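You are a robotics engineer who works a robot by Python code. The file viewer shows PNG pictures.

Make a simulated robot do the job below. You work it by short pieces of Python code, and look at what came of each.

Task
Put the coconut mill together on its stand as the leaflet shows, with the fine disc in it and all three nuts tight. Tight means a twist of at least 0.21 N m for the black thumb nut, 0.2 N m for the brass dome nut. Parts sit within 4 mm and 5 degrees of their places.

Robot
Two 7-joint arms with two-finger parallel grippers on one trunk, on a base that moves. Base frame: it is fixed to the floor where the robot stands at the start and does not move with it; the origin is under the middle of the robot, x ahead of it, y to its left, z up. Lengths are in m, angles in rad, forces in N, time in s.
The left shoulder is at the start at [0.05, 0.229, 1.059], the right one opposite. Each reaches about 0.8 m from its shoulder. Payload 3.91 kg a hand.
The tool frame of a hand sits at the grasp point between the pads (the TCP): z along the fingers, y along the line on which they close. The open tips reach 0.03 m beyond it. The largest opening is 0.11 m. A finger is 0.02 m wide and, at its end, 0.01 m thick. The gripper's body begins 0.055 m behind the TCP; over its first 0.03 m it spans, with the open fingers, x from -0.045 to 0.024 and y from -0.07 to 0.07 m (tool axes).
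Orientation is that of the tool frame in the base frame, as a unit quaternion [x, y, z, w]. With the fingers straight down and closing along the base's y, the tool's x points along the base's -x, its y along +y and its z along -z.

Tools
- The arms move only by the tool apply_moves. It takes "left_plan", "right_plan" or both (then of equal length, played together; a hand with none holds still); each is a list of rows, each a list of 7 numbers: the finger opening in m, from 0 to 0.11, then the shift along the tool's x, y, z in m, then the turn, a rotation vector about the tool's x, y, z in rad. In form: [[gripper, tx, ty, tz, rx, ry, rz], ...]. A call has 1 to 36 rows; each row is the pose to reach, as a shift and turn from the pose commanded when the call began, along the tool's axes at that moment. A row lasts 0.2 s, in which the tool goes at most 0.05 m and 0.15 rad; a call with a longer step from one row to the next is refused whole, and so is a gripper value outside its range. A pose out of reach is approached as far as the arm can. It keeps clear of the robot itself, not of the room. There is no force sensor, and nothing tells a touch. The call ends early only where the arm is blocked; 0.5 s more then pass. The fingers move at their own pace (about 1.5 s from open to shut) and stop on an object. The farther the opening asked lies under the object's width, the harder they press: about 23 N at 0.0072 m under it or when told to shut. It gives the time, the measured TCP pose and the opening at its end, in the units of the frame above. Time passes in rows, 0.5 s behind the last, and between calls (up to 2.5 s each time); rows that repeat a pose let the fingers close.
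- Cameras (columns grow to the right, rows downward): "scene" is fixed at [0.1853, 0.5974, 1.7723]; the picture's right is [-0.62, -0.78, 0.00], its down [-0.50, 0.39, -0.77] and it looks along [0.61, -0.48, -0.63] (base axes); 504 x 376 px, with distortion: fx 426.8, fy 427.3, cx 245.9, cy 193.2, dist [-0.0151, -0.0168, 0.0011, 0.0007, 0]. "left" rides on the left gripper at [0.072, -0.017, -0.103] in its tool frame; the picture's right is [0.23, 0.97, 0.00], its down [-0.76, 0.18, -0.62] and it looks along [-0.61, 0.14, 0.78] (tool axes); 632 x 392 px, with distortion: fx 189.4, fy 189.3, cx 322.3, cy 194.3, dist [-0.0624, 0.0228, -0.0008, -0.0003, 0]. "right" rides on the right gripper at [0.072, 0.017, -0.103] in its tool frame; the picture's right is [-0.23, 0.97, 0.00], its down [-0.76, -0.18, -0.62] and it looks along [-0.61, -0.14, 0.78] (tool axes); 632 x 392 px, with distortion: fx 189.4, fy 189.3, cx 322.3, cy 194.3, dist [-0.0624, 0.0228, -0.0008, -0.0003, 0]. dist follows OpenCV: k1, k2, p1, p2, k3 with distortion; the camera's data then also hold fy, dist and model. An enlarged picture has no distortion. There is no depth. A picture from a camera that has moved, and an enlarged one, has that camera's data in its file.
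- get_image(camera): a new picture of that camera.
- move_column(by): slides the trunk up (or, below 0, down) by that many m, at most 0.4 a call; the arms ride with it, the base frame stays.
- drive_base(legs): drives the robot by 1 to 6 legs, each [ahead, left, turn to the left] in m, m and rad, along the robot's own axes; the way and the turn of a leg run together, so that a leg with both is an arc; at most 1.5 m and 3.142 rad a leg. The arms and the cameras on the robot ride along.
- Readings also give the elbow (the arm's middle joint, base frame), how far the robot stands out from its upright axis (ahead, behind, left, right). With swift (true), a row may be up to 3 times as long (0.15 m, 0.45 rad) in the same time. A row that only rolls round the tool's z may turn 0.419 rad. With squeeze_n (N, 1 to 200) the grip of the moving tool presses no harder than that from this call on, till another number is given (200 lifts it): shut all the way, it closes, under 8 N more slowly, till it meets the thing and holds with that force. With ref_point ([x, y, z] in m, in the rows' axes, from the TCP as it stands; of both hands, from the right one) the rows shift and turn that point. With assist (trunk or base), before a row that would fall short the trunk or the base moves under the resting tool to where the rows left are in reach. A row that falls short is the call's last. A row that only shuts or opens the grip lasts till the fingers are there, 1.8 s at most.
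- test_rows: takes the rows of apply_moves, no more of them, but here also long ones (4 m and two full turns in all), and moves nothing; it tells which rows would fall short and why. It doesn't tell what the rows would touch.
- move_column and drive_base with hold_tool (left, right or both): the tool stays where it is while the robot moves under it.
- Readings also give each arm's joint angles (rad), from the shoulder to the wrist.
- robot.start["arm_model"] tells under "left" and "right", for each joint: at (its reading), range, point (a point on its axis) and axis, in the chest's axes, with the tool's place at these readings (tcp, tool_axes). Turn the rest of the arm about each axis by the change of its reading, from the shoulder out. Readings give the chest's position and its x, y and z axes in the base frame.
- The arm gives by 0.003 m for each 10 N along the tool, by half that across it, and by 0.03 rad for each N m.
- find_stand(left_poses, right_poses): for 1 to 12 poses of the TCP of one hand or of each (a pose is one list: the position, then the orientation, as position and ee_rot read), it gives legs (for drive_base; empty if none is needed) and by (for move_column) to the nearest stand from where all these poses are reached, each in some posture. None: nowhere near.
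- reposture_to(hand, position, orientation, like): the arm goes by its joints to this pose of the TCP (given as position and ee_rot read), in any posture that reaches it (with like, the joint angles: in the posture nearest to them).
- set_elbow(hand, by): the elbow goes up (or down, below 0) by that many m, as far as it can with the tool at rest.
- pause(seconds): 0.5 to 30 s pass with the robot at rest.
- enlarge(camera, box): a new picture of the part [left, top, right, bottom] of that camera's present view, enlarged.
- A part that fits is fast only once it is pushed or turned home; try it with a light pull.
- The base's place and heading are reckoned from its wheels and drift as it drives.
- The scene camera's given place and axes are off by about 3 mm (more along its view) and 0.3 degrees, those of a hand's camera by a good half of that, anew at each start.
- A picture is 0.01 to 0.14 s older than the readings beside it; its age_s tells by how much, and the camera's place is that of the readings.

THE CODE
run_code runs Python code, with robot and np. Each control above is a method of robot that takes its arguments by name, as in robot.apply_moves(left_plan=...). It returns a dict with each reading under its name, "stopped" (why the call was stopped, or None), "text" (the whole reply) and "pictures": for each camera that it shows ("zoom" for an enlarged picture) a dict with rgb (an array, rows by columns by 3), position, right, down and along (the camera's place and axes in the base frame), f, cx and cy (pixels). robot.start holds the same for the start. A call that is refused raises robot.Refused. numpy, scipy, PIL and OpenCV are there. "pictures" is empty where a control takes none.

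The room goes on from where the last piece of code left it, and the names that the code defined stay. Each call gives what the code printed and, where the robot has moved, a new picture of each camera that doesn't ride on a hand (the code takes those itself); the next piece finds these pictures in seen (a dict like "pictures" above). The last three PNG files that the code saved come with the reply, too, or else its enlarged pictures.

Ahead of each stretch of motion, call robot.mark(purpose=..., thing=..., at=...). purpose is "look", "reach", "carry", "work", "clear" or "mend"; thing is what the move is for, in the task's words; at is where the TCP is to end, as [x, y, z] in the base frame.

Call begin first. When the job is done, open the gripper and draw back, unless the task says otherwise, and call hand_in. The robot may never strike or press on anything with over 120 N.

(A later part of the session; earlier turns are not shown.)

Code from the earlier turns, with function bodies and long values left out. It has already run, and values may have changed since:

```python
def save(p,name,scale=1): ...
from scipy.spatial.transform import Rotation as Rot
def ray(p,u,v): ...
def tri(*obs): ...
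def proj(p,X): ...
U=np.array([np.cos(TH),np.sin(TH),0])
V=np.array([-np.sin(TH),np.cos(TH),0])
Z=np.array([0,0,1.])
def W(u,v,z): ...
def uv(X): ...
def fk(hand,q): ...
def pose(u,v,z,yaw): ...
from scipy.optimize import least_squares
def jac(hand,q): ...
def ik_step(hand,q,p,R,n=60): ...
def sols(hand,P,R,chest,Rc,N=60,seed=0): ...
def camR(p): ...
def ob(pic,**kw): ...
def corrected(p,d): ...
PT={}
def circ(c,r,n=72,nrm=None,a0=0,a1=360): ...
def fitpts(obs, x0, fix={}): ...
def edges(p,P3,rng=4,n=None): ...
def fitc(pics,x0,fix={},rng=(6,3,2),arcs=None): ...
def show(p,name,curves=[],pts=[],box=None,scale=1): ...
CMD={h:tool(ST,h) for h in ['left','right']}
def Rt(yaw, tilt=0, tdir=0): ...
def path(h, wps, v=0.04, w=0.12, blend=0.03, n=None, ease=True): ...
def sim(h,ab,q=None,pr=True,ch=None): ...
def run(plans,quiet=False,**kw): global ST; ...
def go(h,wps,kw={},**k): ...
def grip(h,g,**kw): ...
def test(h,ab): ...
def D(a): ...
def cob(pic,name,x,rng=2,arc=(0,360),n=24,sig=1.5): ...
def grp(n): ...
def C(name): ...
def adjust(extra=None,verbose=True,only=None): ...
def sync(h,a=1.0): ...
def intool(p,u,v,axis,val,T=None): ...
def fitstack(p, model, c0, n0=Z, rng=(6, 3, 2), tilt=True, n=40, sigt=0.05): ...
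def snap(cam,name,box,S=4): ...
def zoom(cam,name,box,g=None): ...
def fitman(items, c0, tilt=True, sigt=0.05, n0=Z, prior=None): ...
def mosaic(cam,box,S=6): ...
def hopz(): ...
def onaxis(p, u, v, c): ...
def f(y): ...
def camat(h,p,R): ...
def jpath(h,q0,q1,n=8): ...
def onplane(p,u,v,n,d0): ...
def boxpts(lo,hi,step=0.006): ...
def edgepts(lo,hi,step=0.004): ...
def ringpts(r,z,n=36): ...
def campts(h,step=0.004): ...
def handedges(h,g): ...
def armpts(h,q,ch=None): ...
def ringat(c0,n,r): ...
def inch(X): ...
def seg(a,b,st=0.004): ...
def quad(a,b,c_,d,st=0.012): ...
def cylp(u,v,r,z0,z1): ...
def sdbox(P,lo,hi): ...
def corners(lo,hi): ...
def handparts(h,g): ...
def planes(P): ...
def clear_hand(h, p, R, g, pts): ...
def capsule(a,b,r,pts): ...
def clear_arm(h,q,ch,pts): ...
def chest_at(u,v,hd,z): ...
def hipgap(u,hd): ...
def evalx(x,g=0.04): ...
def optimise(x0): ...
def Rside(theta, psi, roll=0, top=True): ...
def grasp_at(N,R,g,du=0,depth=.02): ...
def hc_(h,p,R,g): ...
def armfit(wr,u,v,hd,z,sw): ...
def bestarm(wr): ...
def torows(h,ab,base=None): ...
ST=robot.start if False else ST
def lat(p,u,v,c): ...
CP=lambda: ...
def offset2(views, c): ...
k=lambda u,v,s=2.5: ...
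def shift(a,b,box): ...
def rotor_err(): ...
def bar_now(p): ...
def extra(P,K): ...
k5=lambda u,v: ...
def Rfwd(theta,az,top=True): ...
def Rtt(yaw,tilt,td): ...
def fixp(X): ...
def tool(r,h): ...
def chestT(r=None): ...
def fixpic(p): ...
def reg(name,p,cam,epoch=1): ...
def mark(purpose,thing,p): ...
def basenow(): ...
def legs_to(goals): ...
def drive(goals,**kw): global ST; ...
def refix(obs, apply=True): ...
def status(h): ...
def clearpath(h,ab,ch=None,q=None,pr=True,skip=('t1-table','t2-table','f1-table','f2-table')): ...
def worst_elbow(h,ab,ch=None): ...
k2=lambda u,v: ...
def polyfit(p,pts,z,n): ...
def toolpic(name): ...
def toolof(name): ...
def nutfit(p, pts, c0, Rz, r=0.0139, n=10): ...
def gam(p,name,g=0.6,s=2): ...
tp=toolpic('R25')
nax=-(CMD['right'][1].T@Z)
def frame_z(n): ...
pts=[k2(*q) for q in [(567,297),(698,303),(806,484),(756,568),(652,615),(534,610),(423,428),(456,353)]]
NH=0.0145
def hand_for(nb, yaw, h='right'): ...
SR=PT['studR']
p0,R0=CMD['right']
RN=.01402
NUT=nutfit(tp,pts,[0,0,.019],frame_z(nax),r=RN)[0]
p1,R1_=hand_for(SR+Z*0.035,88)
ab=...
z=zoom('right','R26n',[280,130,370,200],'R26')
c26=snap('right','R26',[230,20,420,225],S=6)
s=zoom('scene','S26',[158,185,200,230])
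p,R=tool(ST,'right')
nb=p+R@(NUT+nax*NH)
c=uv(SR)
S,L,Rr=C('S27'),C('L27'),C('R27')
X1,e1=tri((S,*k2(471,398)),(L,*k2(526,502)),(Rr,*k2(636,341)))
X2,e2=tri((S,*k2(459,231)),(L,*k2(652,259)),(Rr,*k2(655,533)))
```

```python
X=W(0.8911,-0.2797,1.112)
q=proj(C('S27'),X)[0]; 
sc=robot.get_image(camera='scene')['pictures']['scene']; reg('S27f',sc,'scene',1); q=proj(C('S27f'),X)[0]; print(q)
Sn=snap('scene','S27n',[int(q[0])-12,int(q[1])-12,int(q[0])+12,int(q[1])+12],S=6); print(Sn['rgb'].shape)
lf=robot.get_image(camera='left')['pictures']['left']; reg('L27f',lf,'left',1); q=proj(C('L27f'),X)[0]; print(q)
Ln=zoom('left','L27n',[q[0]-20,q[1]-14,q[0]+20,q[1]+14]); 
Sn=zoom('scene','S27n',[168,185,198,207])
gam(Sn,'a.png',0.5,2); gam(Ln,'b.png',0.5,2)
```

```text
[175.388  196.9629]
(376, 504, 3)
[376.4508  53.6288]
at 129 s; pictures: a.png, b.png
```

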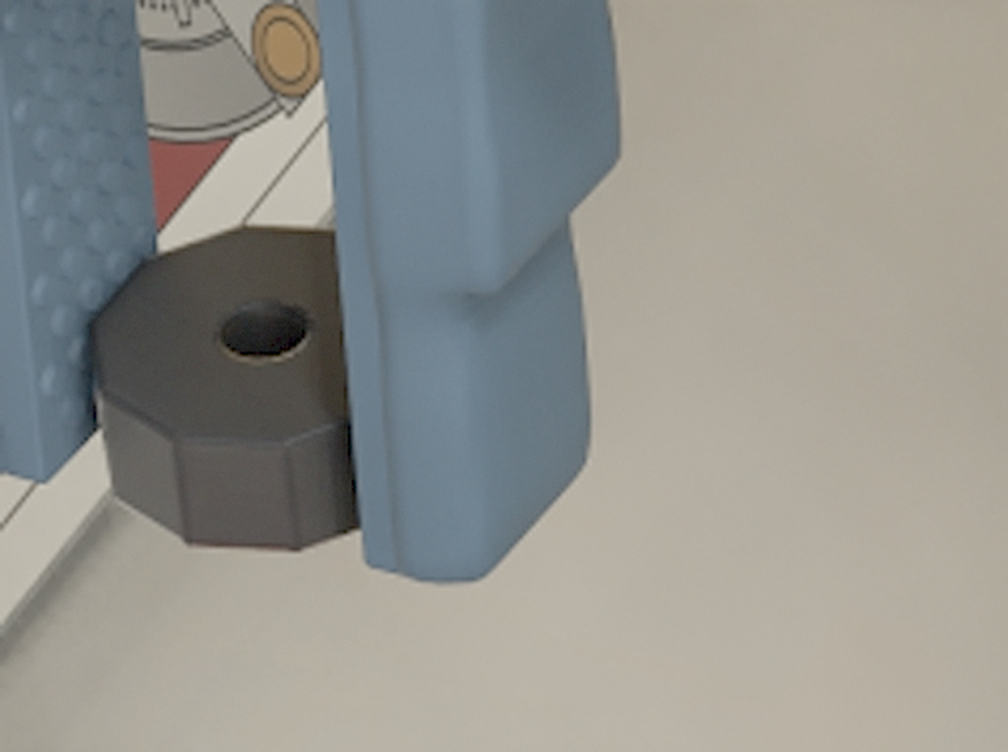

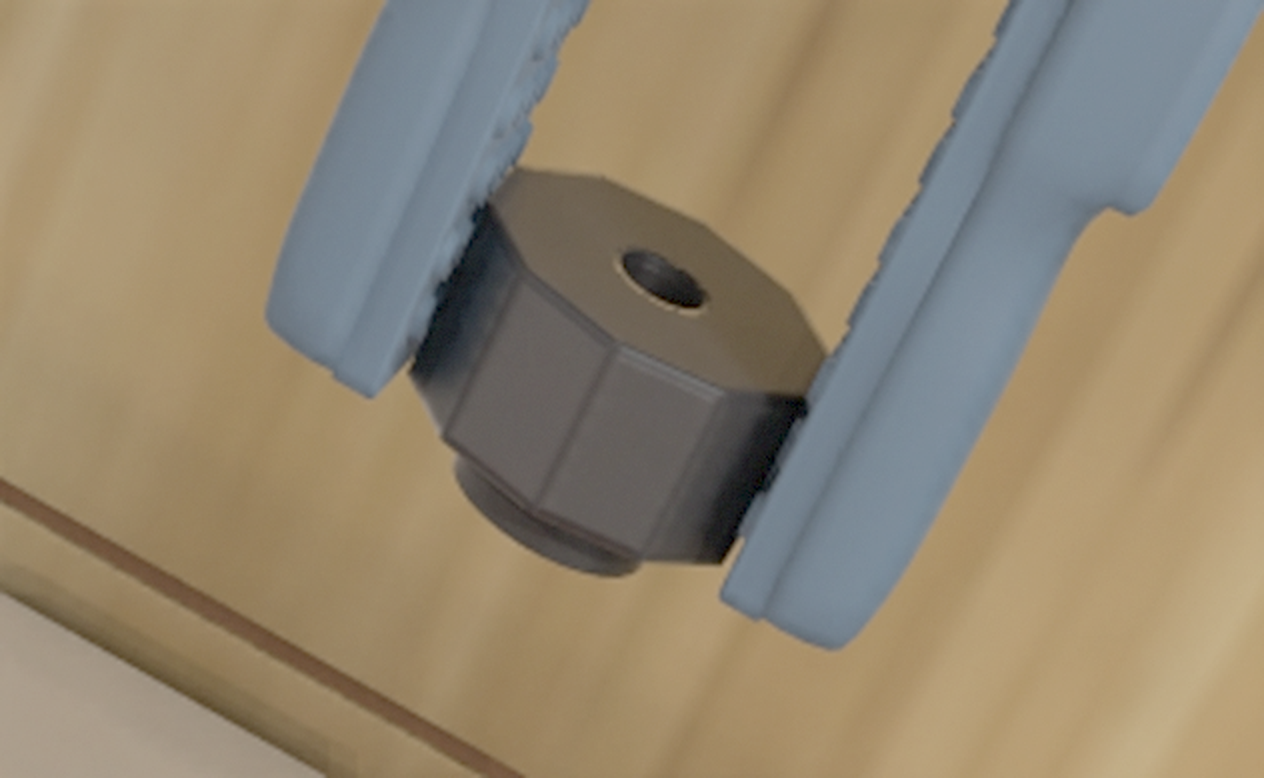

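```python
def prismfit(views,c0,r0=.01402,h0=.011,ph0=0,n=10,fixr=True,sig=0.0015):
    # views: (pic, top pts, bottom pts, hole pt); per-view small shifts allowed
    def model(x):
        R=Rot.from_rotvec(x[3]*U+x[4]*V).as_matrix(); a=x[5]+np.arange(n)*2*np.pi/n
        ring=(np.outer(np.cos(a),U)+np.outer(np.sin(a),V))*(r0 if fixr else x[7])
        return x[:3]+ring@R.T, x[:3]+(ring-Z*x[6])@R.T, R
    def f(x):
        T,B,R=model(x); res=[]
        for i,(P,tp,bp,hp) in enumerate(views):
            s=x[8+3*i:11+3*i]; sc=np.linalg.norm(x[:3]-P['position'])/P['f']*1e3
            for pts,M in ((tp,T),(bp,B),([hp] if hp else [],x[None,:3])):
                Q=proj(P,M+s)
                for q in pts:
                    d=Q-q; res+=list(d[np.argmin(np.linalg.norm(d,axis=1))]*sc/0.1)
            res+=list(s/sig)
        res.append((x[7]-r0)/0.001)
        return res
    best=None
    for ph in np.arange(0,360/n,360/n/4):
        x0=np.r_[c0,0,0,np.radians(ph),h0,r0,np.zeros(3*len(views))]
        r=least_squares(f,x0,x_scale=np.r_[[1e-3]*3,.05,.05,.05,1e-3,1e-3,[1e-3]*3*len(views)],loss='soft_l1')
        if best is None or r.cost<best.cost: best=r
    x=best.x; T,B,R=model(x)
    print('top',uv(x[:3]),'axis',uv(R@Z),'phase',np.degrees(x[5])%(360/n),'h',x[6],'r',x[7],'rms',np.sqrt(np.mean(best.fun**2))*.1,'shifts',[uv(x[8+3*i:11+3*i]) for i in range(len(views))])
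    return x,R
K=lambda L_:[k2(*q) for q in L_]
vL=(C('L27n'),K([(517,167),(604,177),(703,225),(790,291),(721,394),(615,342),(526,270),(488,203)]),K([(444,436),(534,510),(641,560),(722,563),(412,370)]),k2(663,280))
vS=(C('S27n'),K([(246,226),(147,262),(93,322),(101,393),(176,437),(287,443)]),K([(116,497),(188,543),(298,548)]),k2(265,329))
vR=(C('R27'),K([(623,435),(700,438),(733,590),(673,618),(610,615),(557,583),(537,530),(562,470)]),K([(622,388),(697,391),(563,423)]),k2(655,533))
for vs in ([vL],[vS],[vR],[vL,vS,vR]):
    x,Rn=prismfit(vs,W(0.8911,-0.2797,1.119),fixr=len(vs)==1)
p,R=tool(ST,'right'); print('axis in tool',R.T@(-Rn@Z),'top in tool',R.T@(x[:3]-p))
p2,R2=toolof('R27'); print(uv(p2),'axis in tool',R2.T@(-Rn@Z),'top in tool',R2.T@(x[:3]+x[14:17]-p2))
```

```text
top [ 0.8926 -0.287   1.1162] axis [-0.0112 -0.0107  0.9999] phase 15.987021456151211 h 0.01085848392002952 r 0.01402 rms 0.1558629013657562 shifts [array([ 0.    , -0.0001, -0.    ])]
top [ 0.8985 -0.2924  1.1076] axis [-0.0053 -0.0102  0.9999] phase 15.075944615276818 h 0.010796494222197002 r 0.01402 rms 0.10414821035671856 shifts [array([ 0., -0., -0.])]
top [ 0.8907 -0.2767  1.1155] axis [-0.0176 -0.0204  0.9996] phase 16.20610656629374 h 0.010918377260232303 r 0.01402 rms 0.17134052272310965 shifts [array([ 0.    ,  0.0002, -0.0003])]
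top [ 0.8911 -0.2788  1.119 ] axis [-0.0125 -0.0108  0.9999] phase 15.896486005097314 h 0.010629482725239501 r 0.0137241294448022 rms 0.15544770272540143 shifts [array([ 0.0012,  0.0006, -0.    ]), array([-0.0004, -0.0008,  0.0005]), array([-0.0007,  0.0004, -0.0011])]
axis in tool [ 0.0775 -0.0259  0.9967] top in tool [0.0009 0.0013 0.0174]
[ 0.8905 -0.2796  1.1377] axis in tool [ 0.0786 -0.0246  0.9966] top in tool [ 0.0006 -0.      0.0198]
at 129 s; pictures: none, as the robot has not moved
```

```python
nax=np.array([0.078,-0.025,0.9966]); nax/=np.linalg.norm(nax); NUT=np.array([0.0006,0.0003,0.0185])
p0,R0=CMD['right']
nb_cmd=p0+R0@(NUT+nax*NH); nb_true=SR+W(-0.0015,-0.00245,0.040)
OFF=nb_cmd-nb_true; print('OFF',uv(OFF))
p,R=hand_for(SR+OFF+Z*0.004,88)
mark('carry','black thumb nut',p)
go('right',[(p,R,0.0)],v=0.015)
S=zoom('scene','S28',[160,195,200,225]); gam(S,'a.png',.7,2)
L=zoom('left','L28',[342,55,392,90]); gam(L,'b.png',.7,2)
Rr=zoom('right','R28',[260,90,380,210]); save(Rr,'c.png',2)
```

```text
OFF [ 0.0013  0.0012 -0.0023]
right t 130.3 tcp [ 0.8941 -0.2775  1.1   ] err mm [-0.7 -0.8  0.7] mrad [ 7. -5. -2.] grip 0.0268 
   q [1.817, 0.599, -1.639, 2.21, -1.382, 1.422, -2.714] elbow [ 0.996 -0.579  1.307] chest [ 0.567 -0.326  1.24 ] stopped None
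at 130 s; pictures: scene, a.png, b.png, c.png
```

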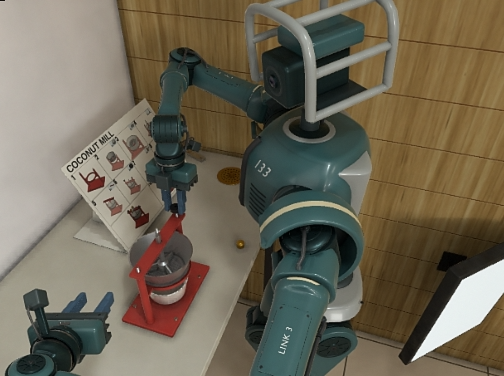

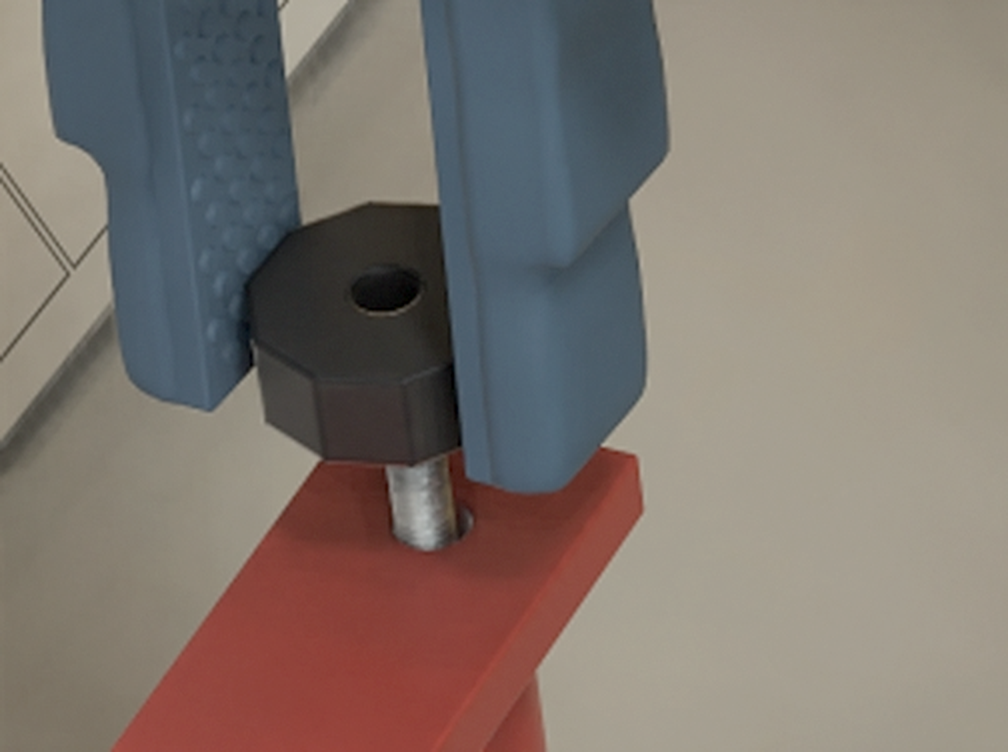

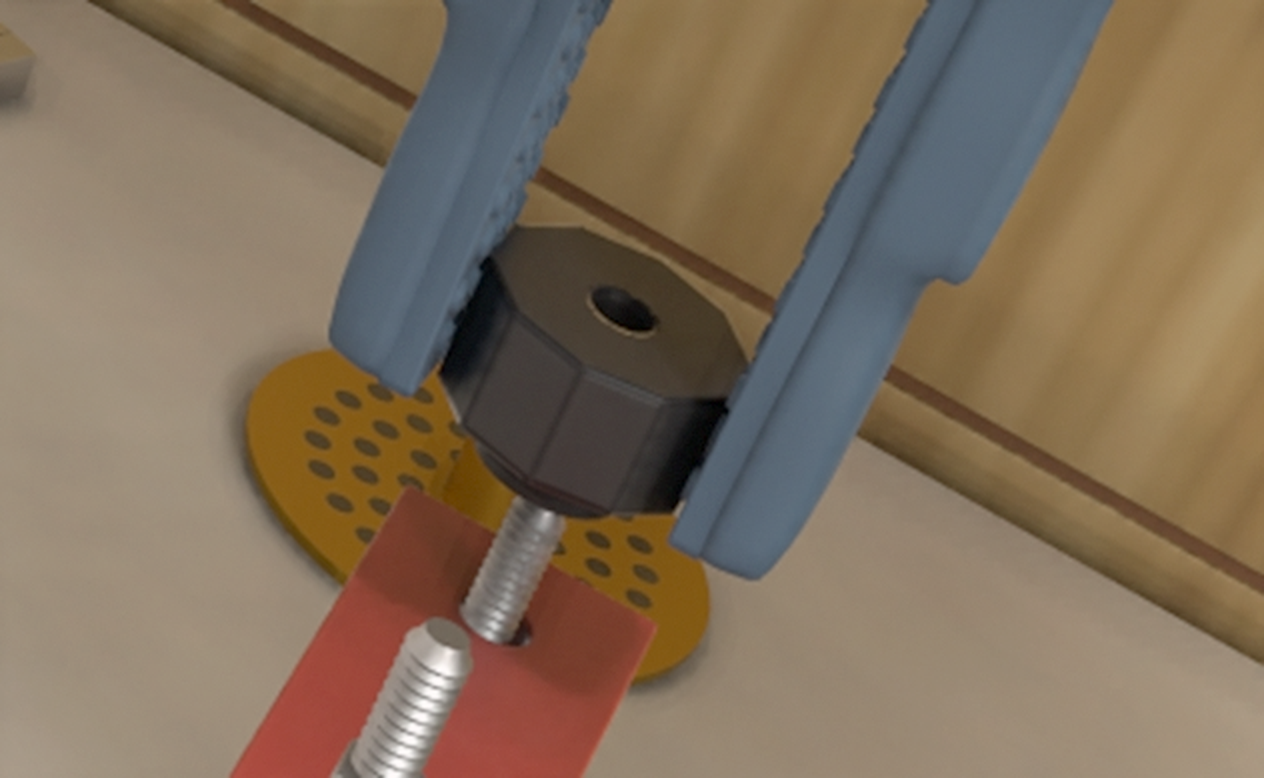

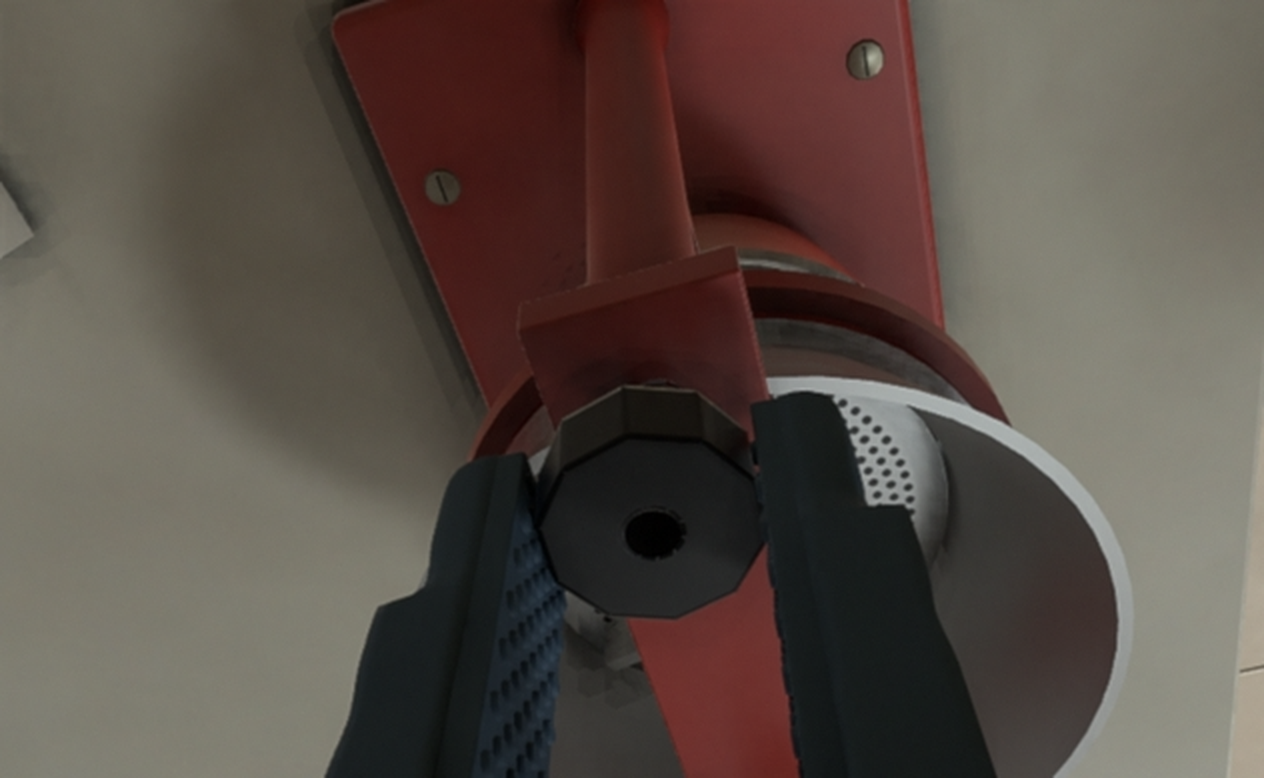

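```python
S,L=C('S28'),C('L28')
print(offset2([(S,k2(424,520),k2(385,290)),(L,k2(492,617),k2(623,311))],c))
for nm,P,a,b in [('S',S,k2(424,520),k2(385,290)),('L',L,k2(492,617),k2(623,311))]:
    print(nm,onaxis(P,*a,c),onaxis(P,*b,c))
```

```text
misses mm [0.67 1.41] resid [0. 0.]
[ 0.0015 -0.0011]
S (np.float64(1.0532215944160397), array(-0.0001)) (np.float64(1.0834738545687927), array(0.0006))
L (np.float64(1.0526952696062333), array(0.0008)) (np.float64(1.0822077226229367), array(0.0022))
at 130 s; pictures: none, as the robot has not moved
```

```python
OFF=OFF+W(-0.0012,0.0009,0)
p1,R=hand_for(SR+OFF+Z*0.002,88); p,R=hand_for(SR+OFF-Z*0.0025,88)
mark('carry','black thumb nut',p)
run({'right':[(p1,R,0.0),(p1-Z*.001,R,0.0),(p+Z*.001,R,0.0),(p,R,0.0)]})
S=zoom('scene','S29',[160,195,200,225]); gam(S,'a.png',.7,2)
L=zoom('left','L29',[342,55,392,90]); gam(L,'b.png',.7,2)
Rr=zoom('right','R29',[260,90,380,210]); save(Rr,'c.png',2)
```

```text
right t 131.3 tcp [ 0.8938 -0.2751  1.0941] err mm [0.2 0.7 1.3] mrad [ 8. -4. -1.] grip 0.0268 
   q [1.806, 0.593, -1.649, 2.213, -1.398, 1.412, -2.704] elbow [ 0.994 -0.575  1.305] chest [ 0.567 -0.326  1.24 ] stopped None
at 131 s; pictures: scene, a.png, b.png, c.png
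```

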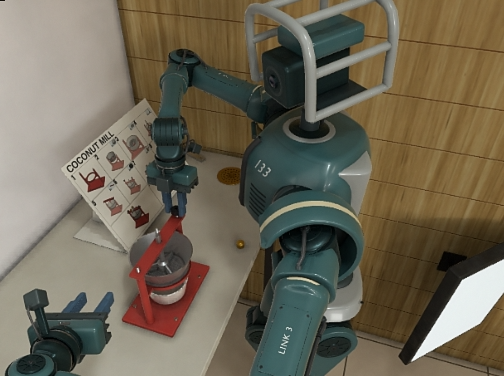

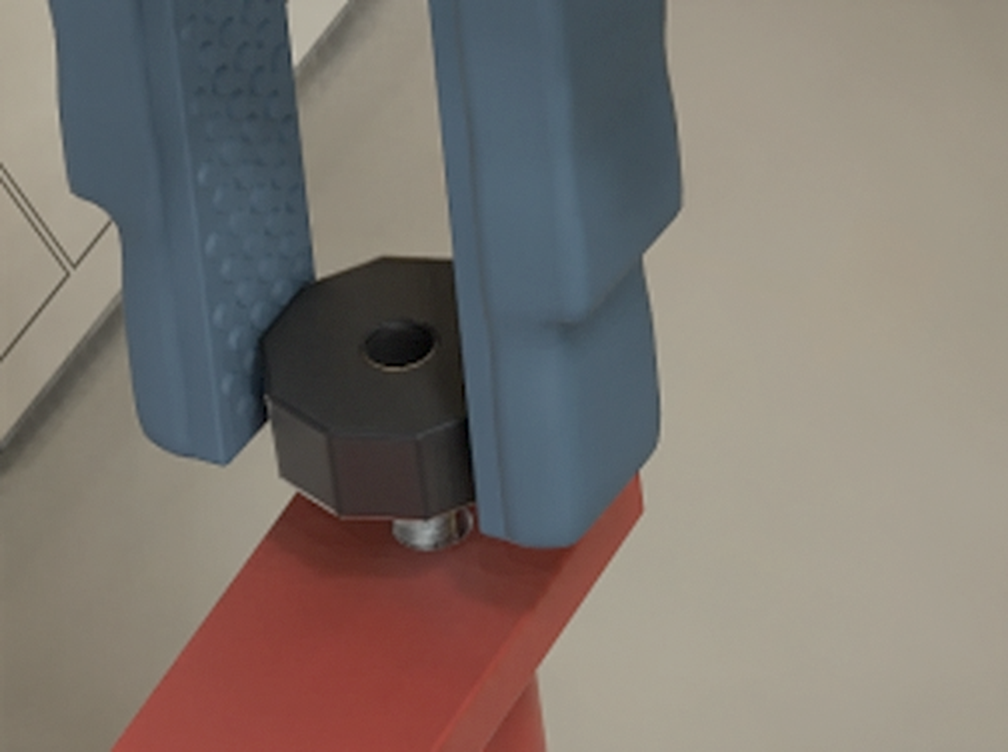

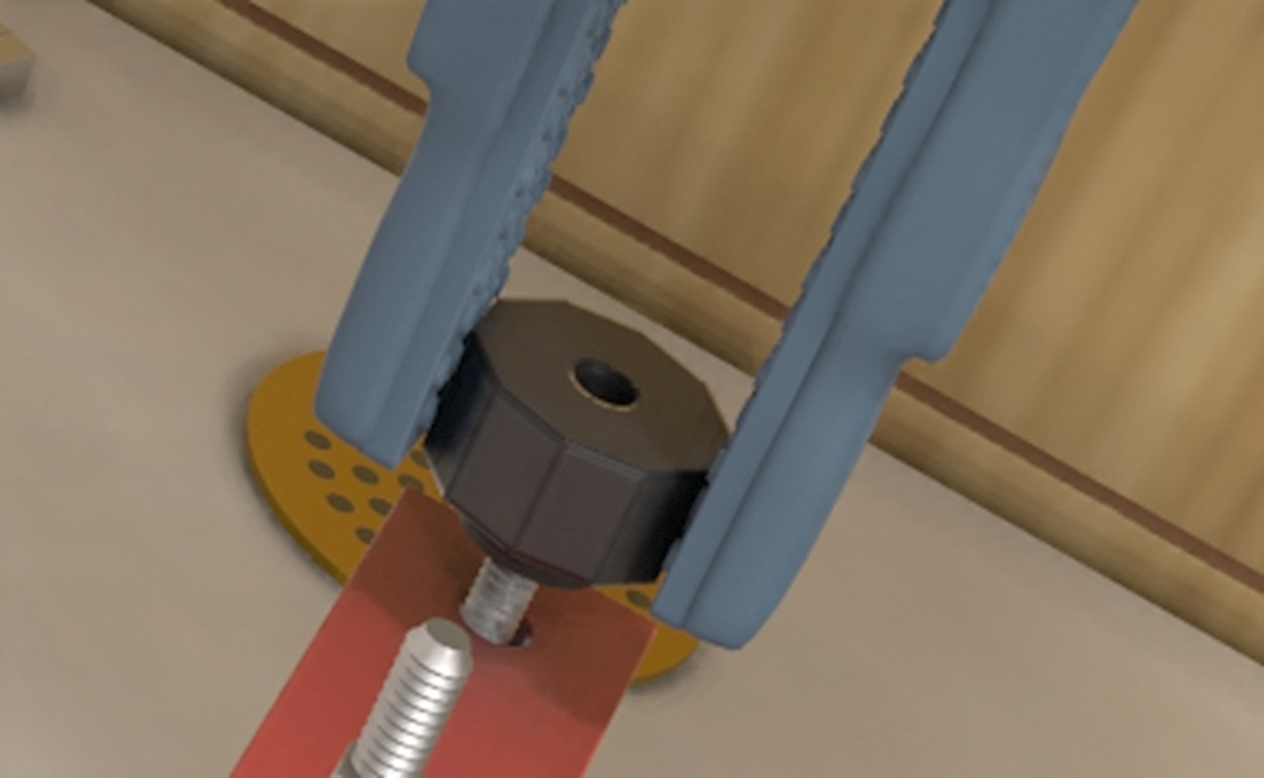

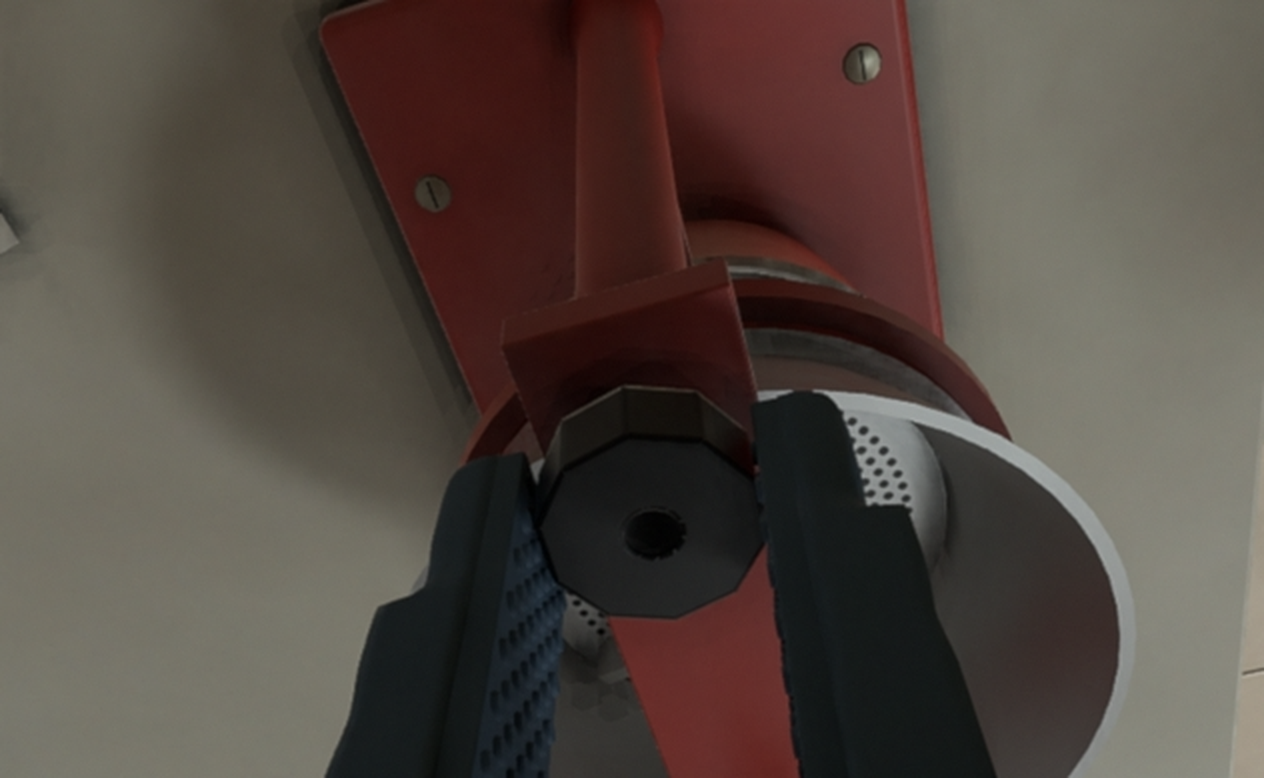

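```python
S,L=C('S29'),C('L29')
print(offset2([(S,k2(424,520),k2(400,345)),(L,k2(492,617),k2(605,383))],c))
for nm,P,a,b in [('S',S,k2(424,520),k2(400,345)),('L',L,k2(492,617),k2(605,383))]:
    print(nm,onaxis(P,*a,c),onaxis(P,*b,c))
def turnrows(h,y0,y1,z0,z1,step=0.36,ax=None,off=None):
    n=int(np.ceil(abs(np.radians(y1-y0))/step))+1
    t=np.arange(1,n+1); w=np.ones(n); w[0]=.5; w[-1]=.5; s=np.cumsum(w)/w.sum()
    return [(*hand_for(ax+off+Z*(z0+(z1-z0)*a),y0+(y1-y0)*a),0.0) for a in s]
ab=turnrows('right',88,-90,-0.0025,-0.004,ax=SR,off=OFF); print(len(ab)); print(test('right',ab))
ab=turnrows('right',88,-230,-0.0025,-0.004,ax=SR,off=OFF); print(len(ab)); print(test('right',ab))
```

```text
misses mm [-0.03 -0.02] resid [-0.  0.]
[-0. -0.]
S (np.float64(1.0532215944160397), array(-0.0001)) (np.float64(1.0762377746363594), array(-0.0001))
L (np.float64(1.0527038258921488), array(0.0008)) (np.float64(1.0761377461508657), array(0.0008))
10
every row is in reach
17
every row is in reach
at 131 s; pictures: scene
```

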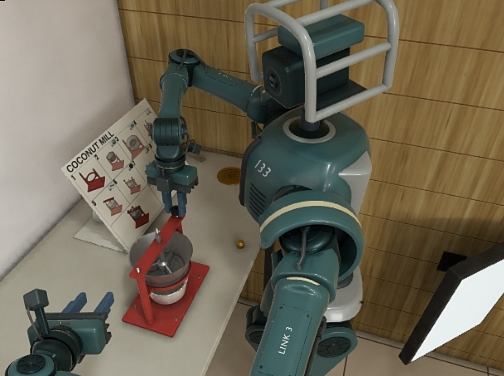

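```python
def nuth(name,boxL=[342,55,392,90],boxS=[160,195,200,225]):
    S=zoom('scene','S'+name,boxS); gam(S,'a.png',.7,2)
    L=zoom('left','L'+name,boxL); gam(L,'b.png',.7,2); return S,L
p,R=hand_for(SR+OFF-Z*0.0055,88)
mark('work','black thumb nut',p)
run({'right':[(p+Z*.0015,R,0.0),(p,R,0.0)]})
S,L=nuth('30')
print(shift(C('L29'),L,[560,345,650,420]) if 0 else '')
```

```text
right t 132.0 tcp [ 0.892  -0.2749  1.0916] err mm [-1.6  0.9  1.8] mrad [ 5. -5. -4.] grip 0.0267 
   q [1.798, 0.593, -1.656, 2.217, -1.412, 1.408, -2.702] elbow [ 0.994 -0.576  1.3  ] chest [ 0.567 -0.326  1.24 ] stopped None
at 132 s; pictures: scene, a.png, b.png
```

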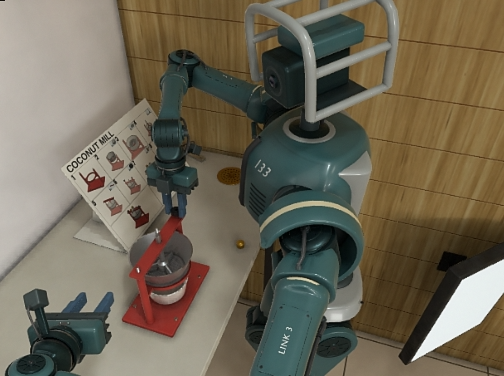

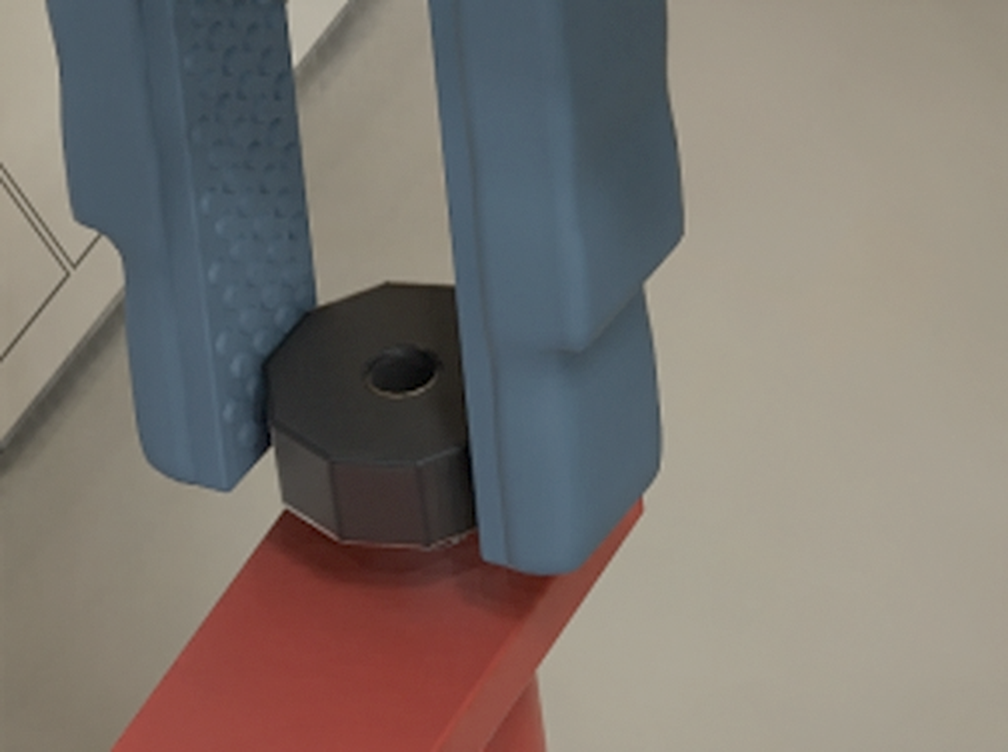

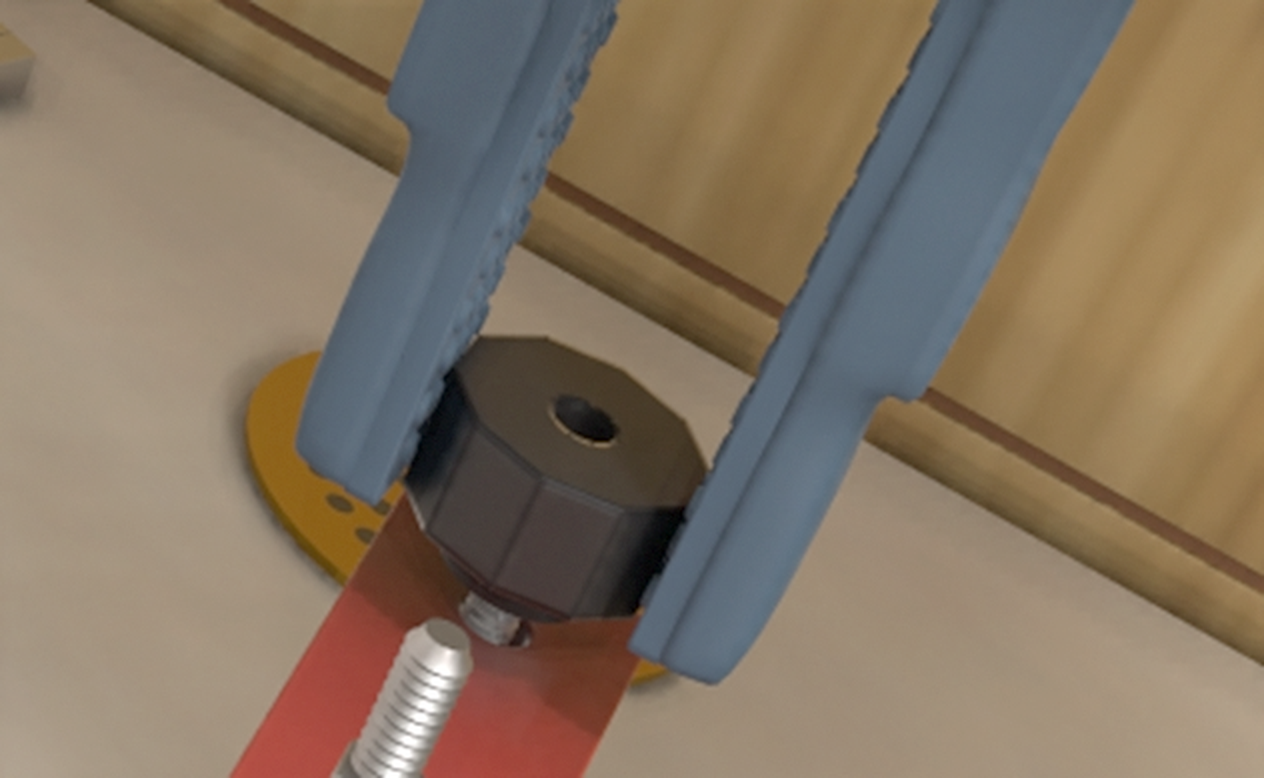

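```python
print(onaxis(C('S30'),*k2(402,371),c),onaxis(C('L30'),*k2(584,421),c))
p,R=hand_for(SR+OFF-Z*0.0090,88)
run({'right':[(p+Z*.0017,R,0.0),(p,R,0.0)]})
S,L=nuth('31')
```

```text
(np.float64(1.0728866097194998), array(0.0001)) (np.float64(1.0724020501372327), array(0.0011))
right t 132.8 tcp [ 0.8919 -0.275   1.0916] err mm [-1.7  0.8  5.3] mrad [ 7. -5. -2.] grip 0.0267 
   q [1.805, 0.593, -1.672, 2.217, -1.415, 1.395, -2.704] elbow [ 0.995 -0.576  1.301] chest [ 0.566 -0.326  1.243] stopped None
at 133 s; pictures: scene, a.png, b.png
```

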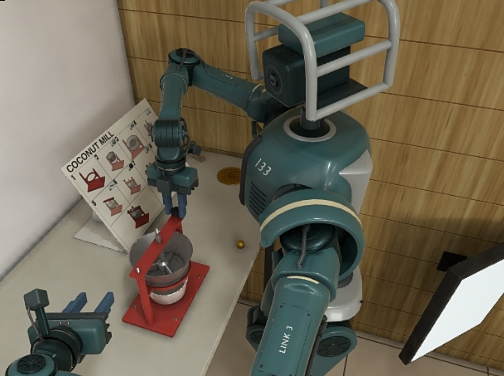

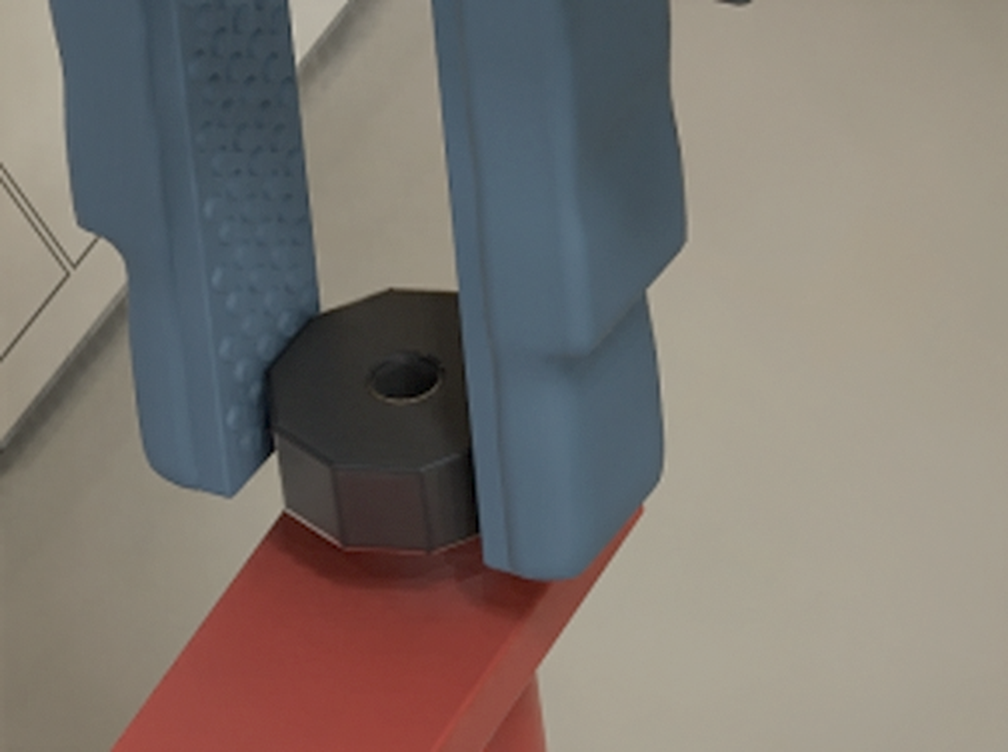

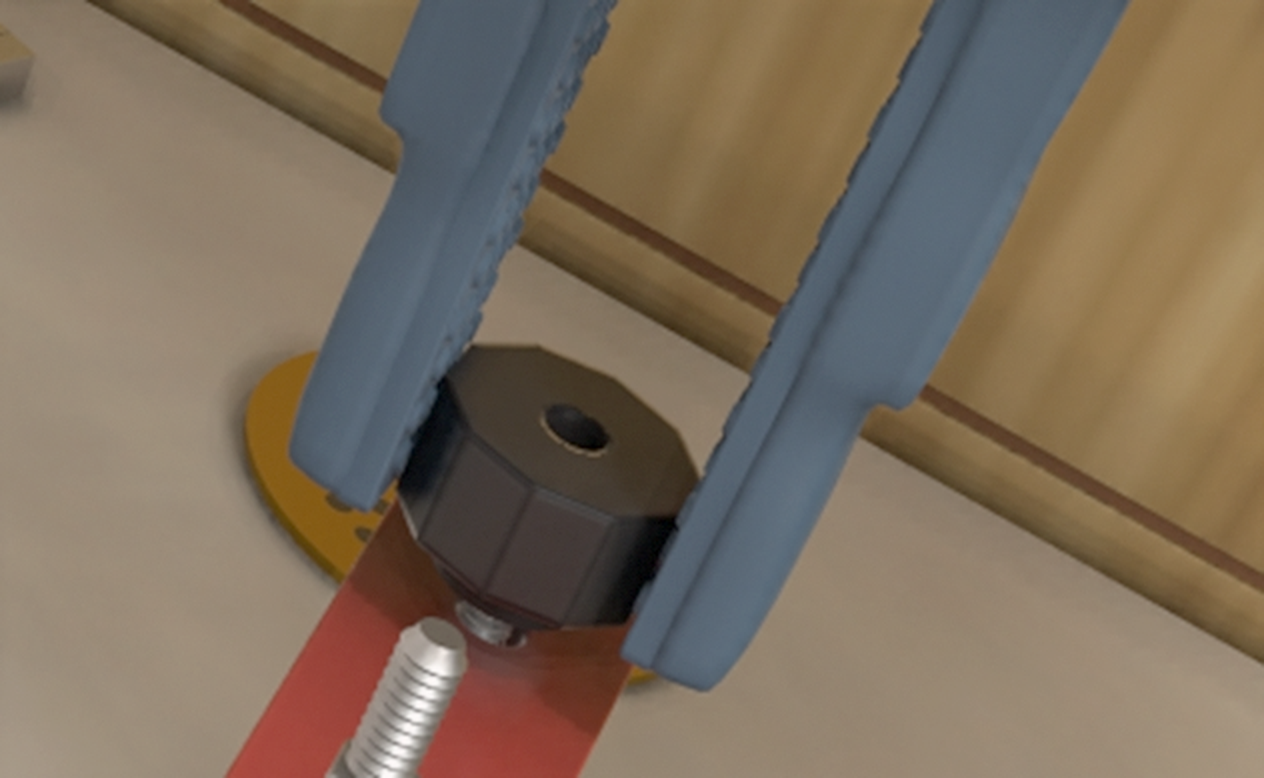

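```python
ab=turnrows('right',88,-236,-0.0085,-0.0092,ax=SR,off=OFF); print(test('right',ab))
mark('work','black thumb nut',ab[-1][0])
run({'right':ab},swift=True)
S,L=nuth('32')
Rr=zoom('right','R32',[260,90,380,210]); save(Rr,'c.png',2)
```

```text
every row is in reach
right t 136.6 tcp [ 0.8931 -0.2756  1.0892] err mm [-0.9 -0.4  3.1] mrad [-0. -2.  5.] grip 0.0267 
   q [2.272, 0.429, -2.149, 2.171, -1.063, 0.997, 2.737] elbow [ 0.947 -0.547  1.418] chest [ 0.566 -0.327  1.239] stopped None
at 137 s; pictures: scene, a.png, b.png, c.png
```

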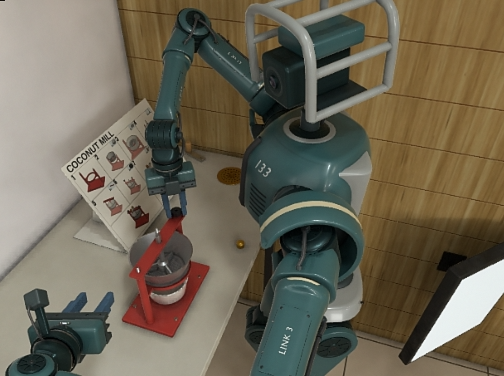

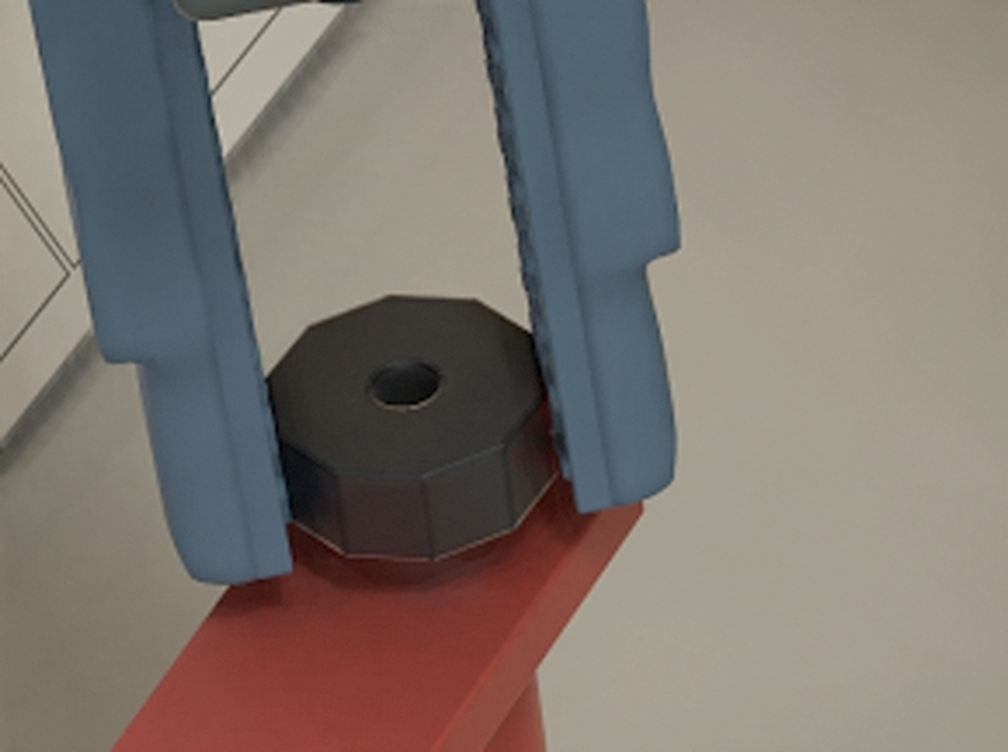

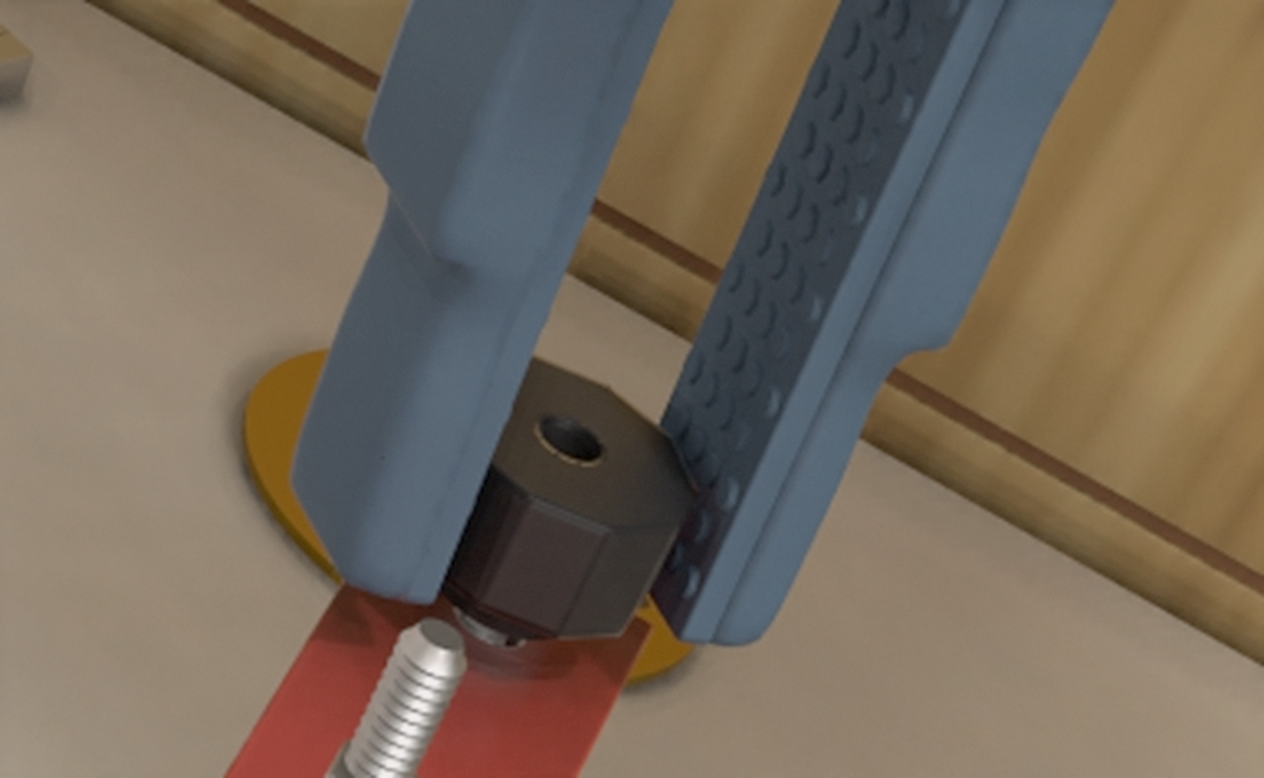

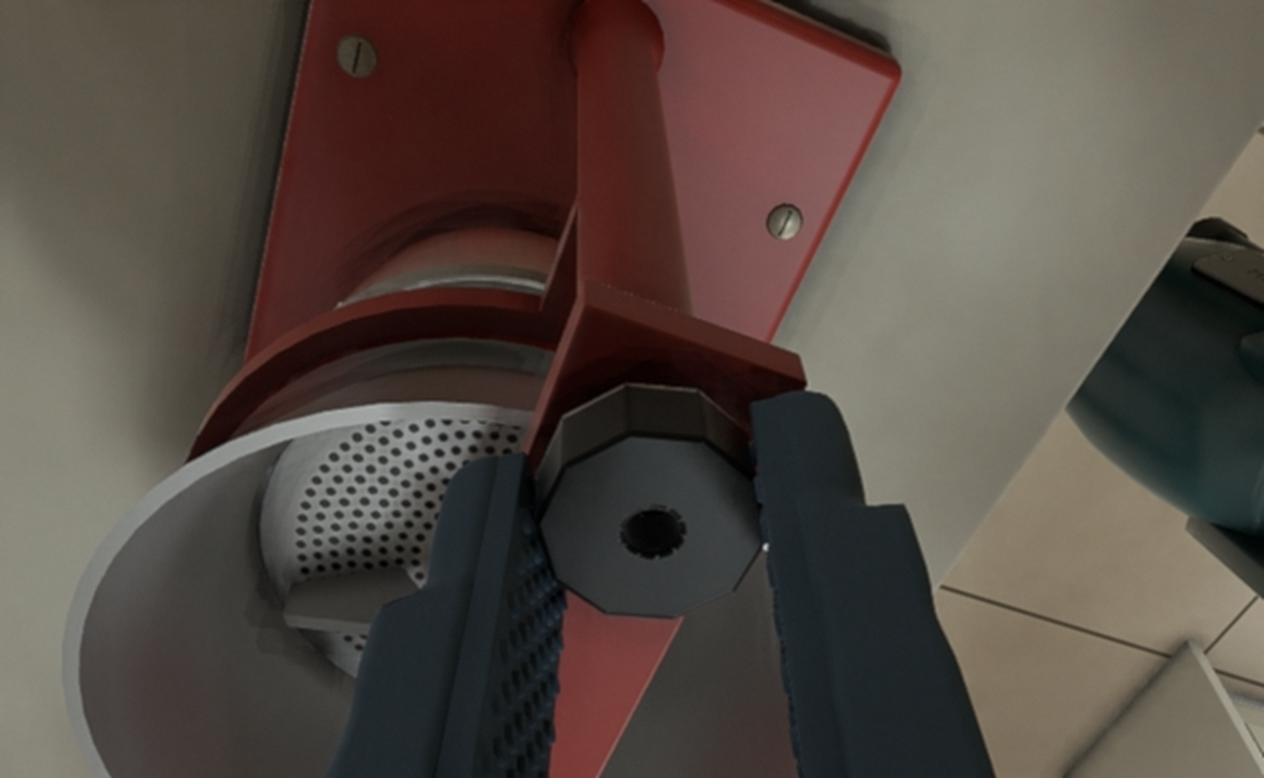

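```python
print(onaxis(C('S31'),*k2(405,377),c),onaxis(C('S32'),*k2(406,385),c))
AX=SR+W(-0.0005,0.0021,0); 
def vpose(ax,z,yaw): return np.array([ax[0],ax[1],z]),Rt(yaw)
def spin(h,ax,y0,y1,z0,z1,g,step=0.40):
    n=int(np.ceil(abs(np.radians(y1-y0))/step))+1
    w=np.ones(n); w[0]=.5; w[-1]=.5; s=np.cumsum(w)/w.sum()
    return [(*vpose(ax,z0+(z1-z0)*a,y0+(y1-y0)*a),g) for a in s]
def windback(h,ax,y0,y1,z,g=0.038,step=0.40):
    # from the present (maybe leaning) pose at yaw y0 back to upright at yaw y1
    p0,R0=CMD[h]; E=Rot.from_matrix(Rt(y0).T@R0).as_rotvec(); dp=p0-vpose(ax,z,y0)[0]
    ab=spin(h,ax,y0,y1,z,z,g,step); out=[]
    for i,(p,R,g_) in enumerate(ab):
        a=max(0,1-(i+1)/4); out.append((p+a*dp,R@Rot.from_rotvec(a*E).as_matrix(),g))
    return out
p0,R0=CMD['right']
rel=[(p0+Z*0.0015,R0,0.0)]
wb=windback('right',AX,-236,88,1.0875)
print(test('right',wb))
mark('work','black thumb nut',wb[-1][0])
run({'right':[(p0,R0,0.038)]+wb},swift=True)
S,L=nuth('33')
Rr=zoom('right','R33',[260,90,380,210]); save(Rr,'c.png',2)
```

```text
(np.float64(1.072065375157768), array(-0.0001)) (np.float64(1.0710235042424645), array(-0.0001))
every row is in reach
right t 140.8 tcp [ 0.8914 -0.2747  1.0886] err mm [-0.9  0.3  1.1] mrad [0. 0. 3.] grip 0.0376 
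   q [1.791, 0.527, -1.662, 2.176, -1.401, 1.482, -2.683] elbow [ 0.998 -0.555  1.303] chest [ 0.567 -0.327  1.244] stopped None
at 141 s; pictures: scene, a.png, b.png, c.png
```

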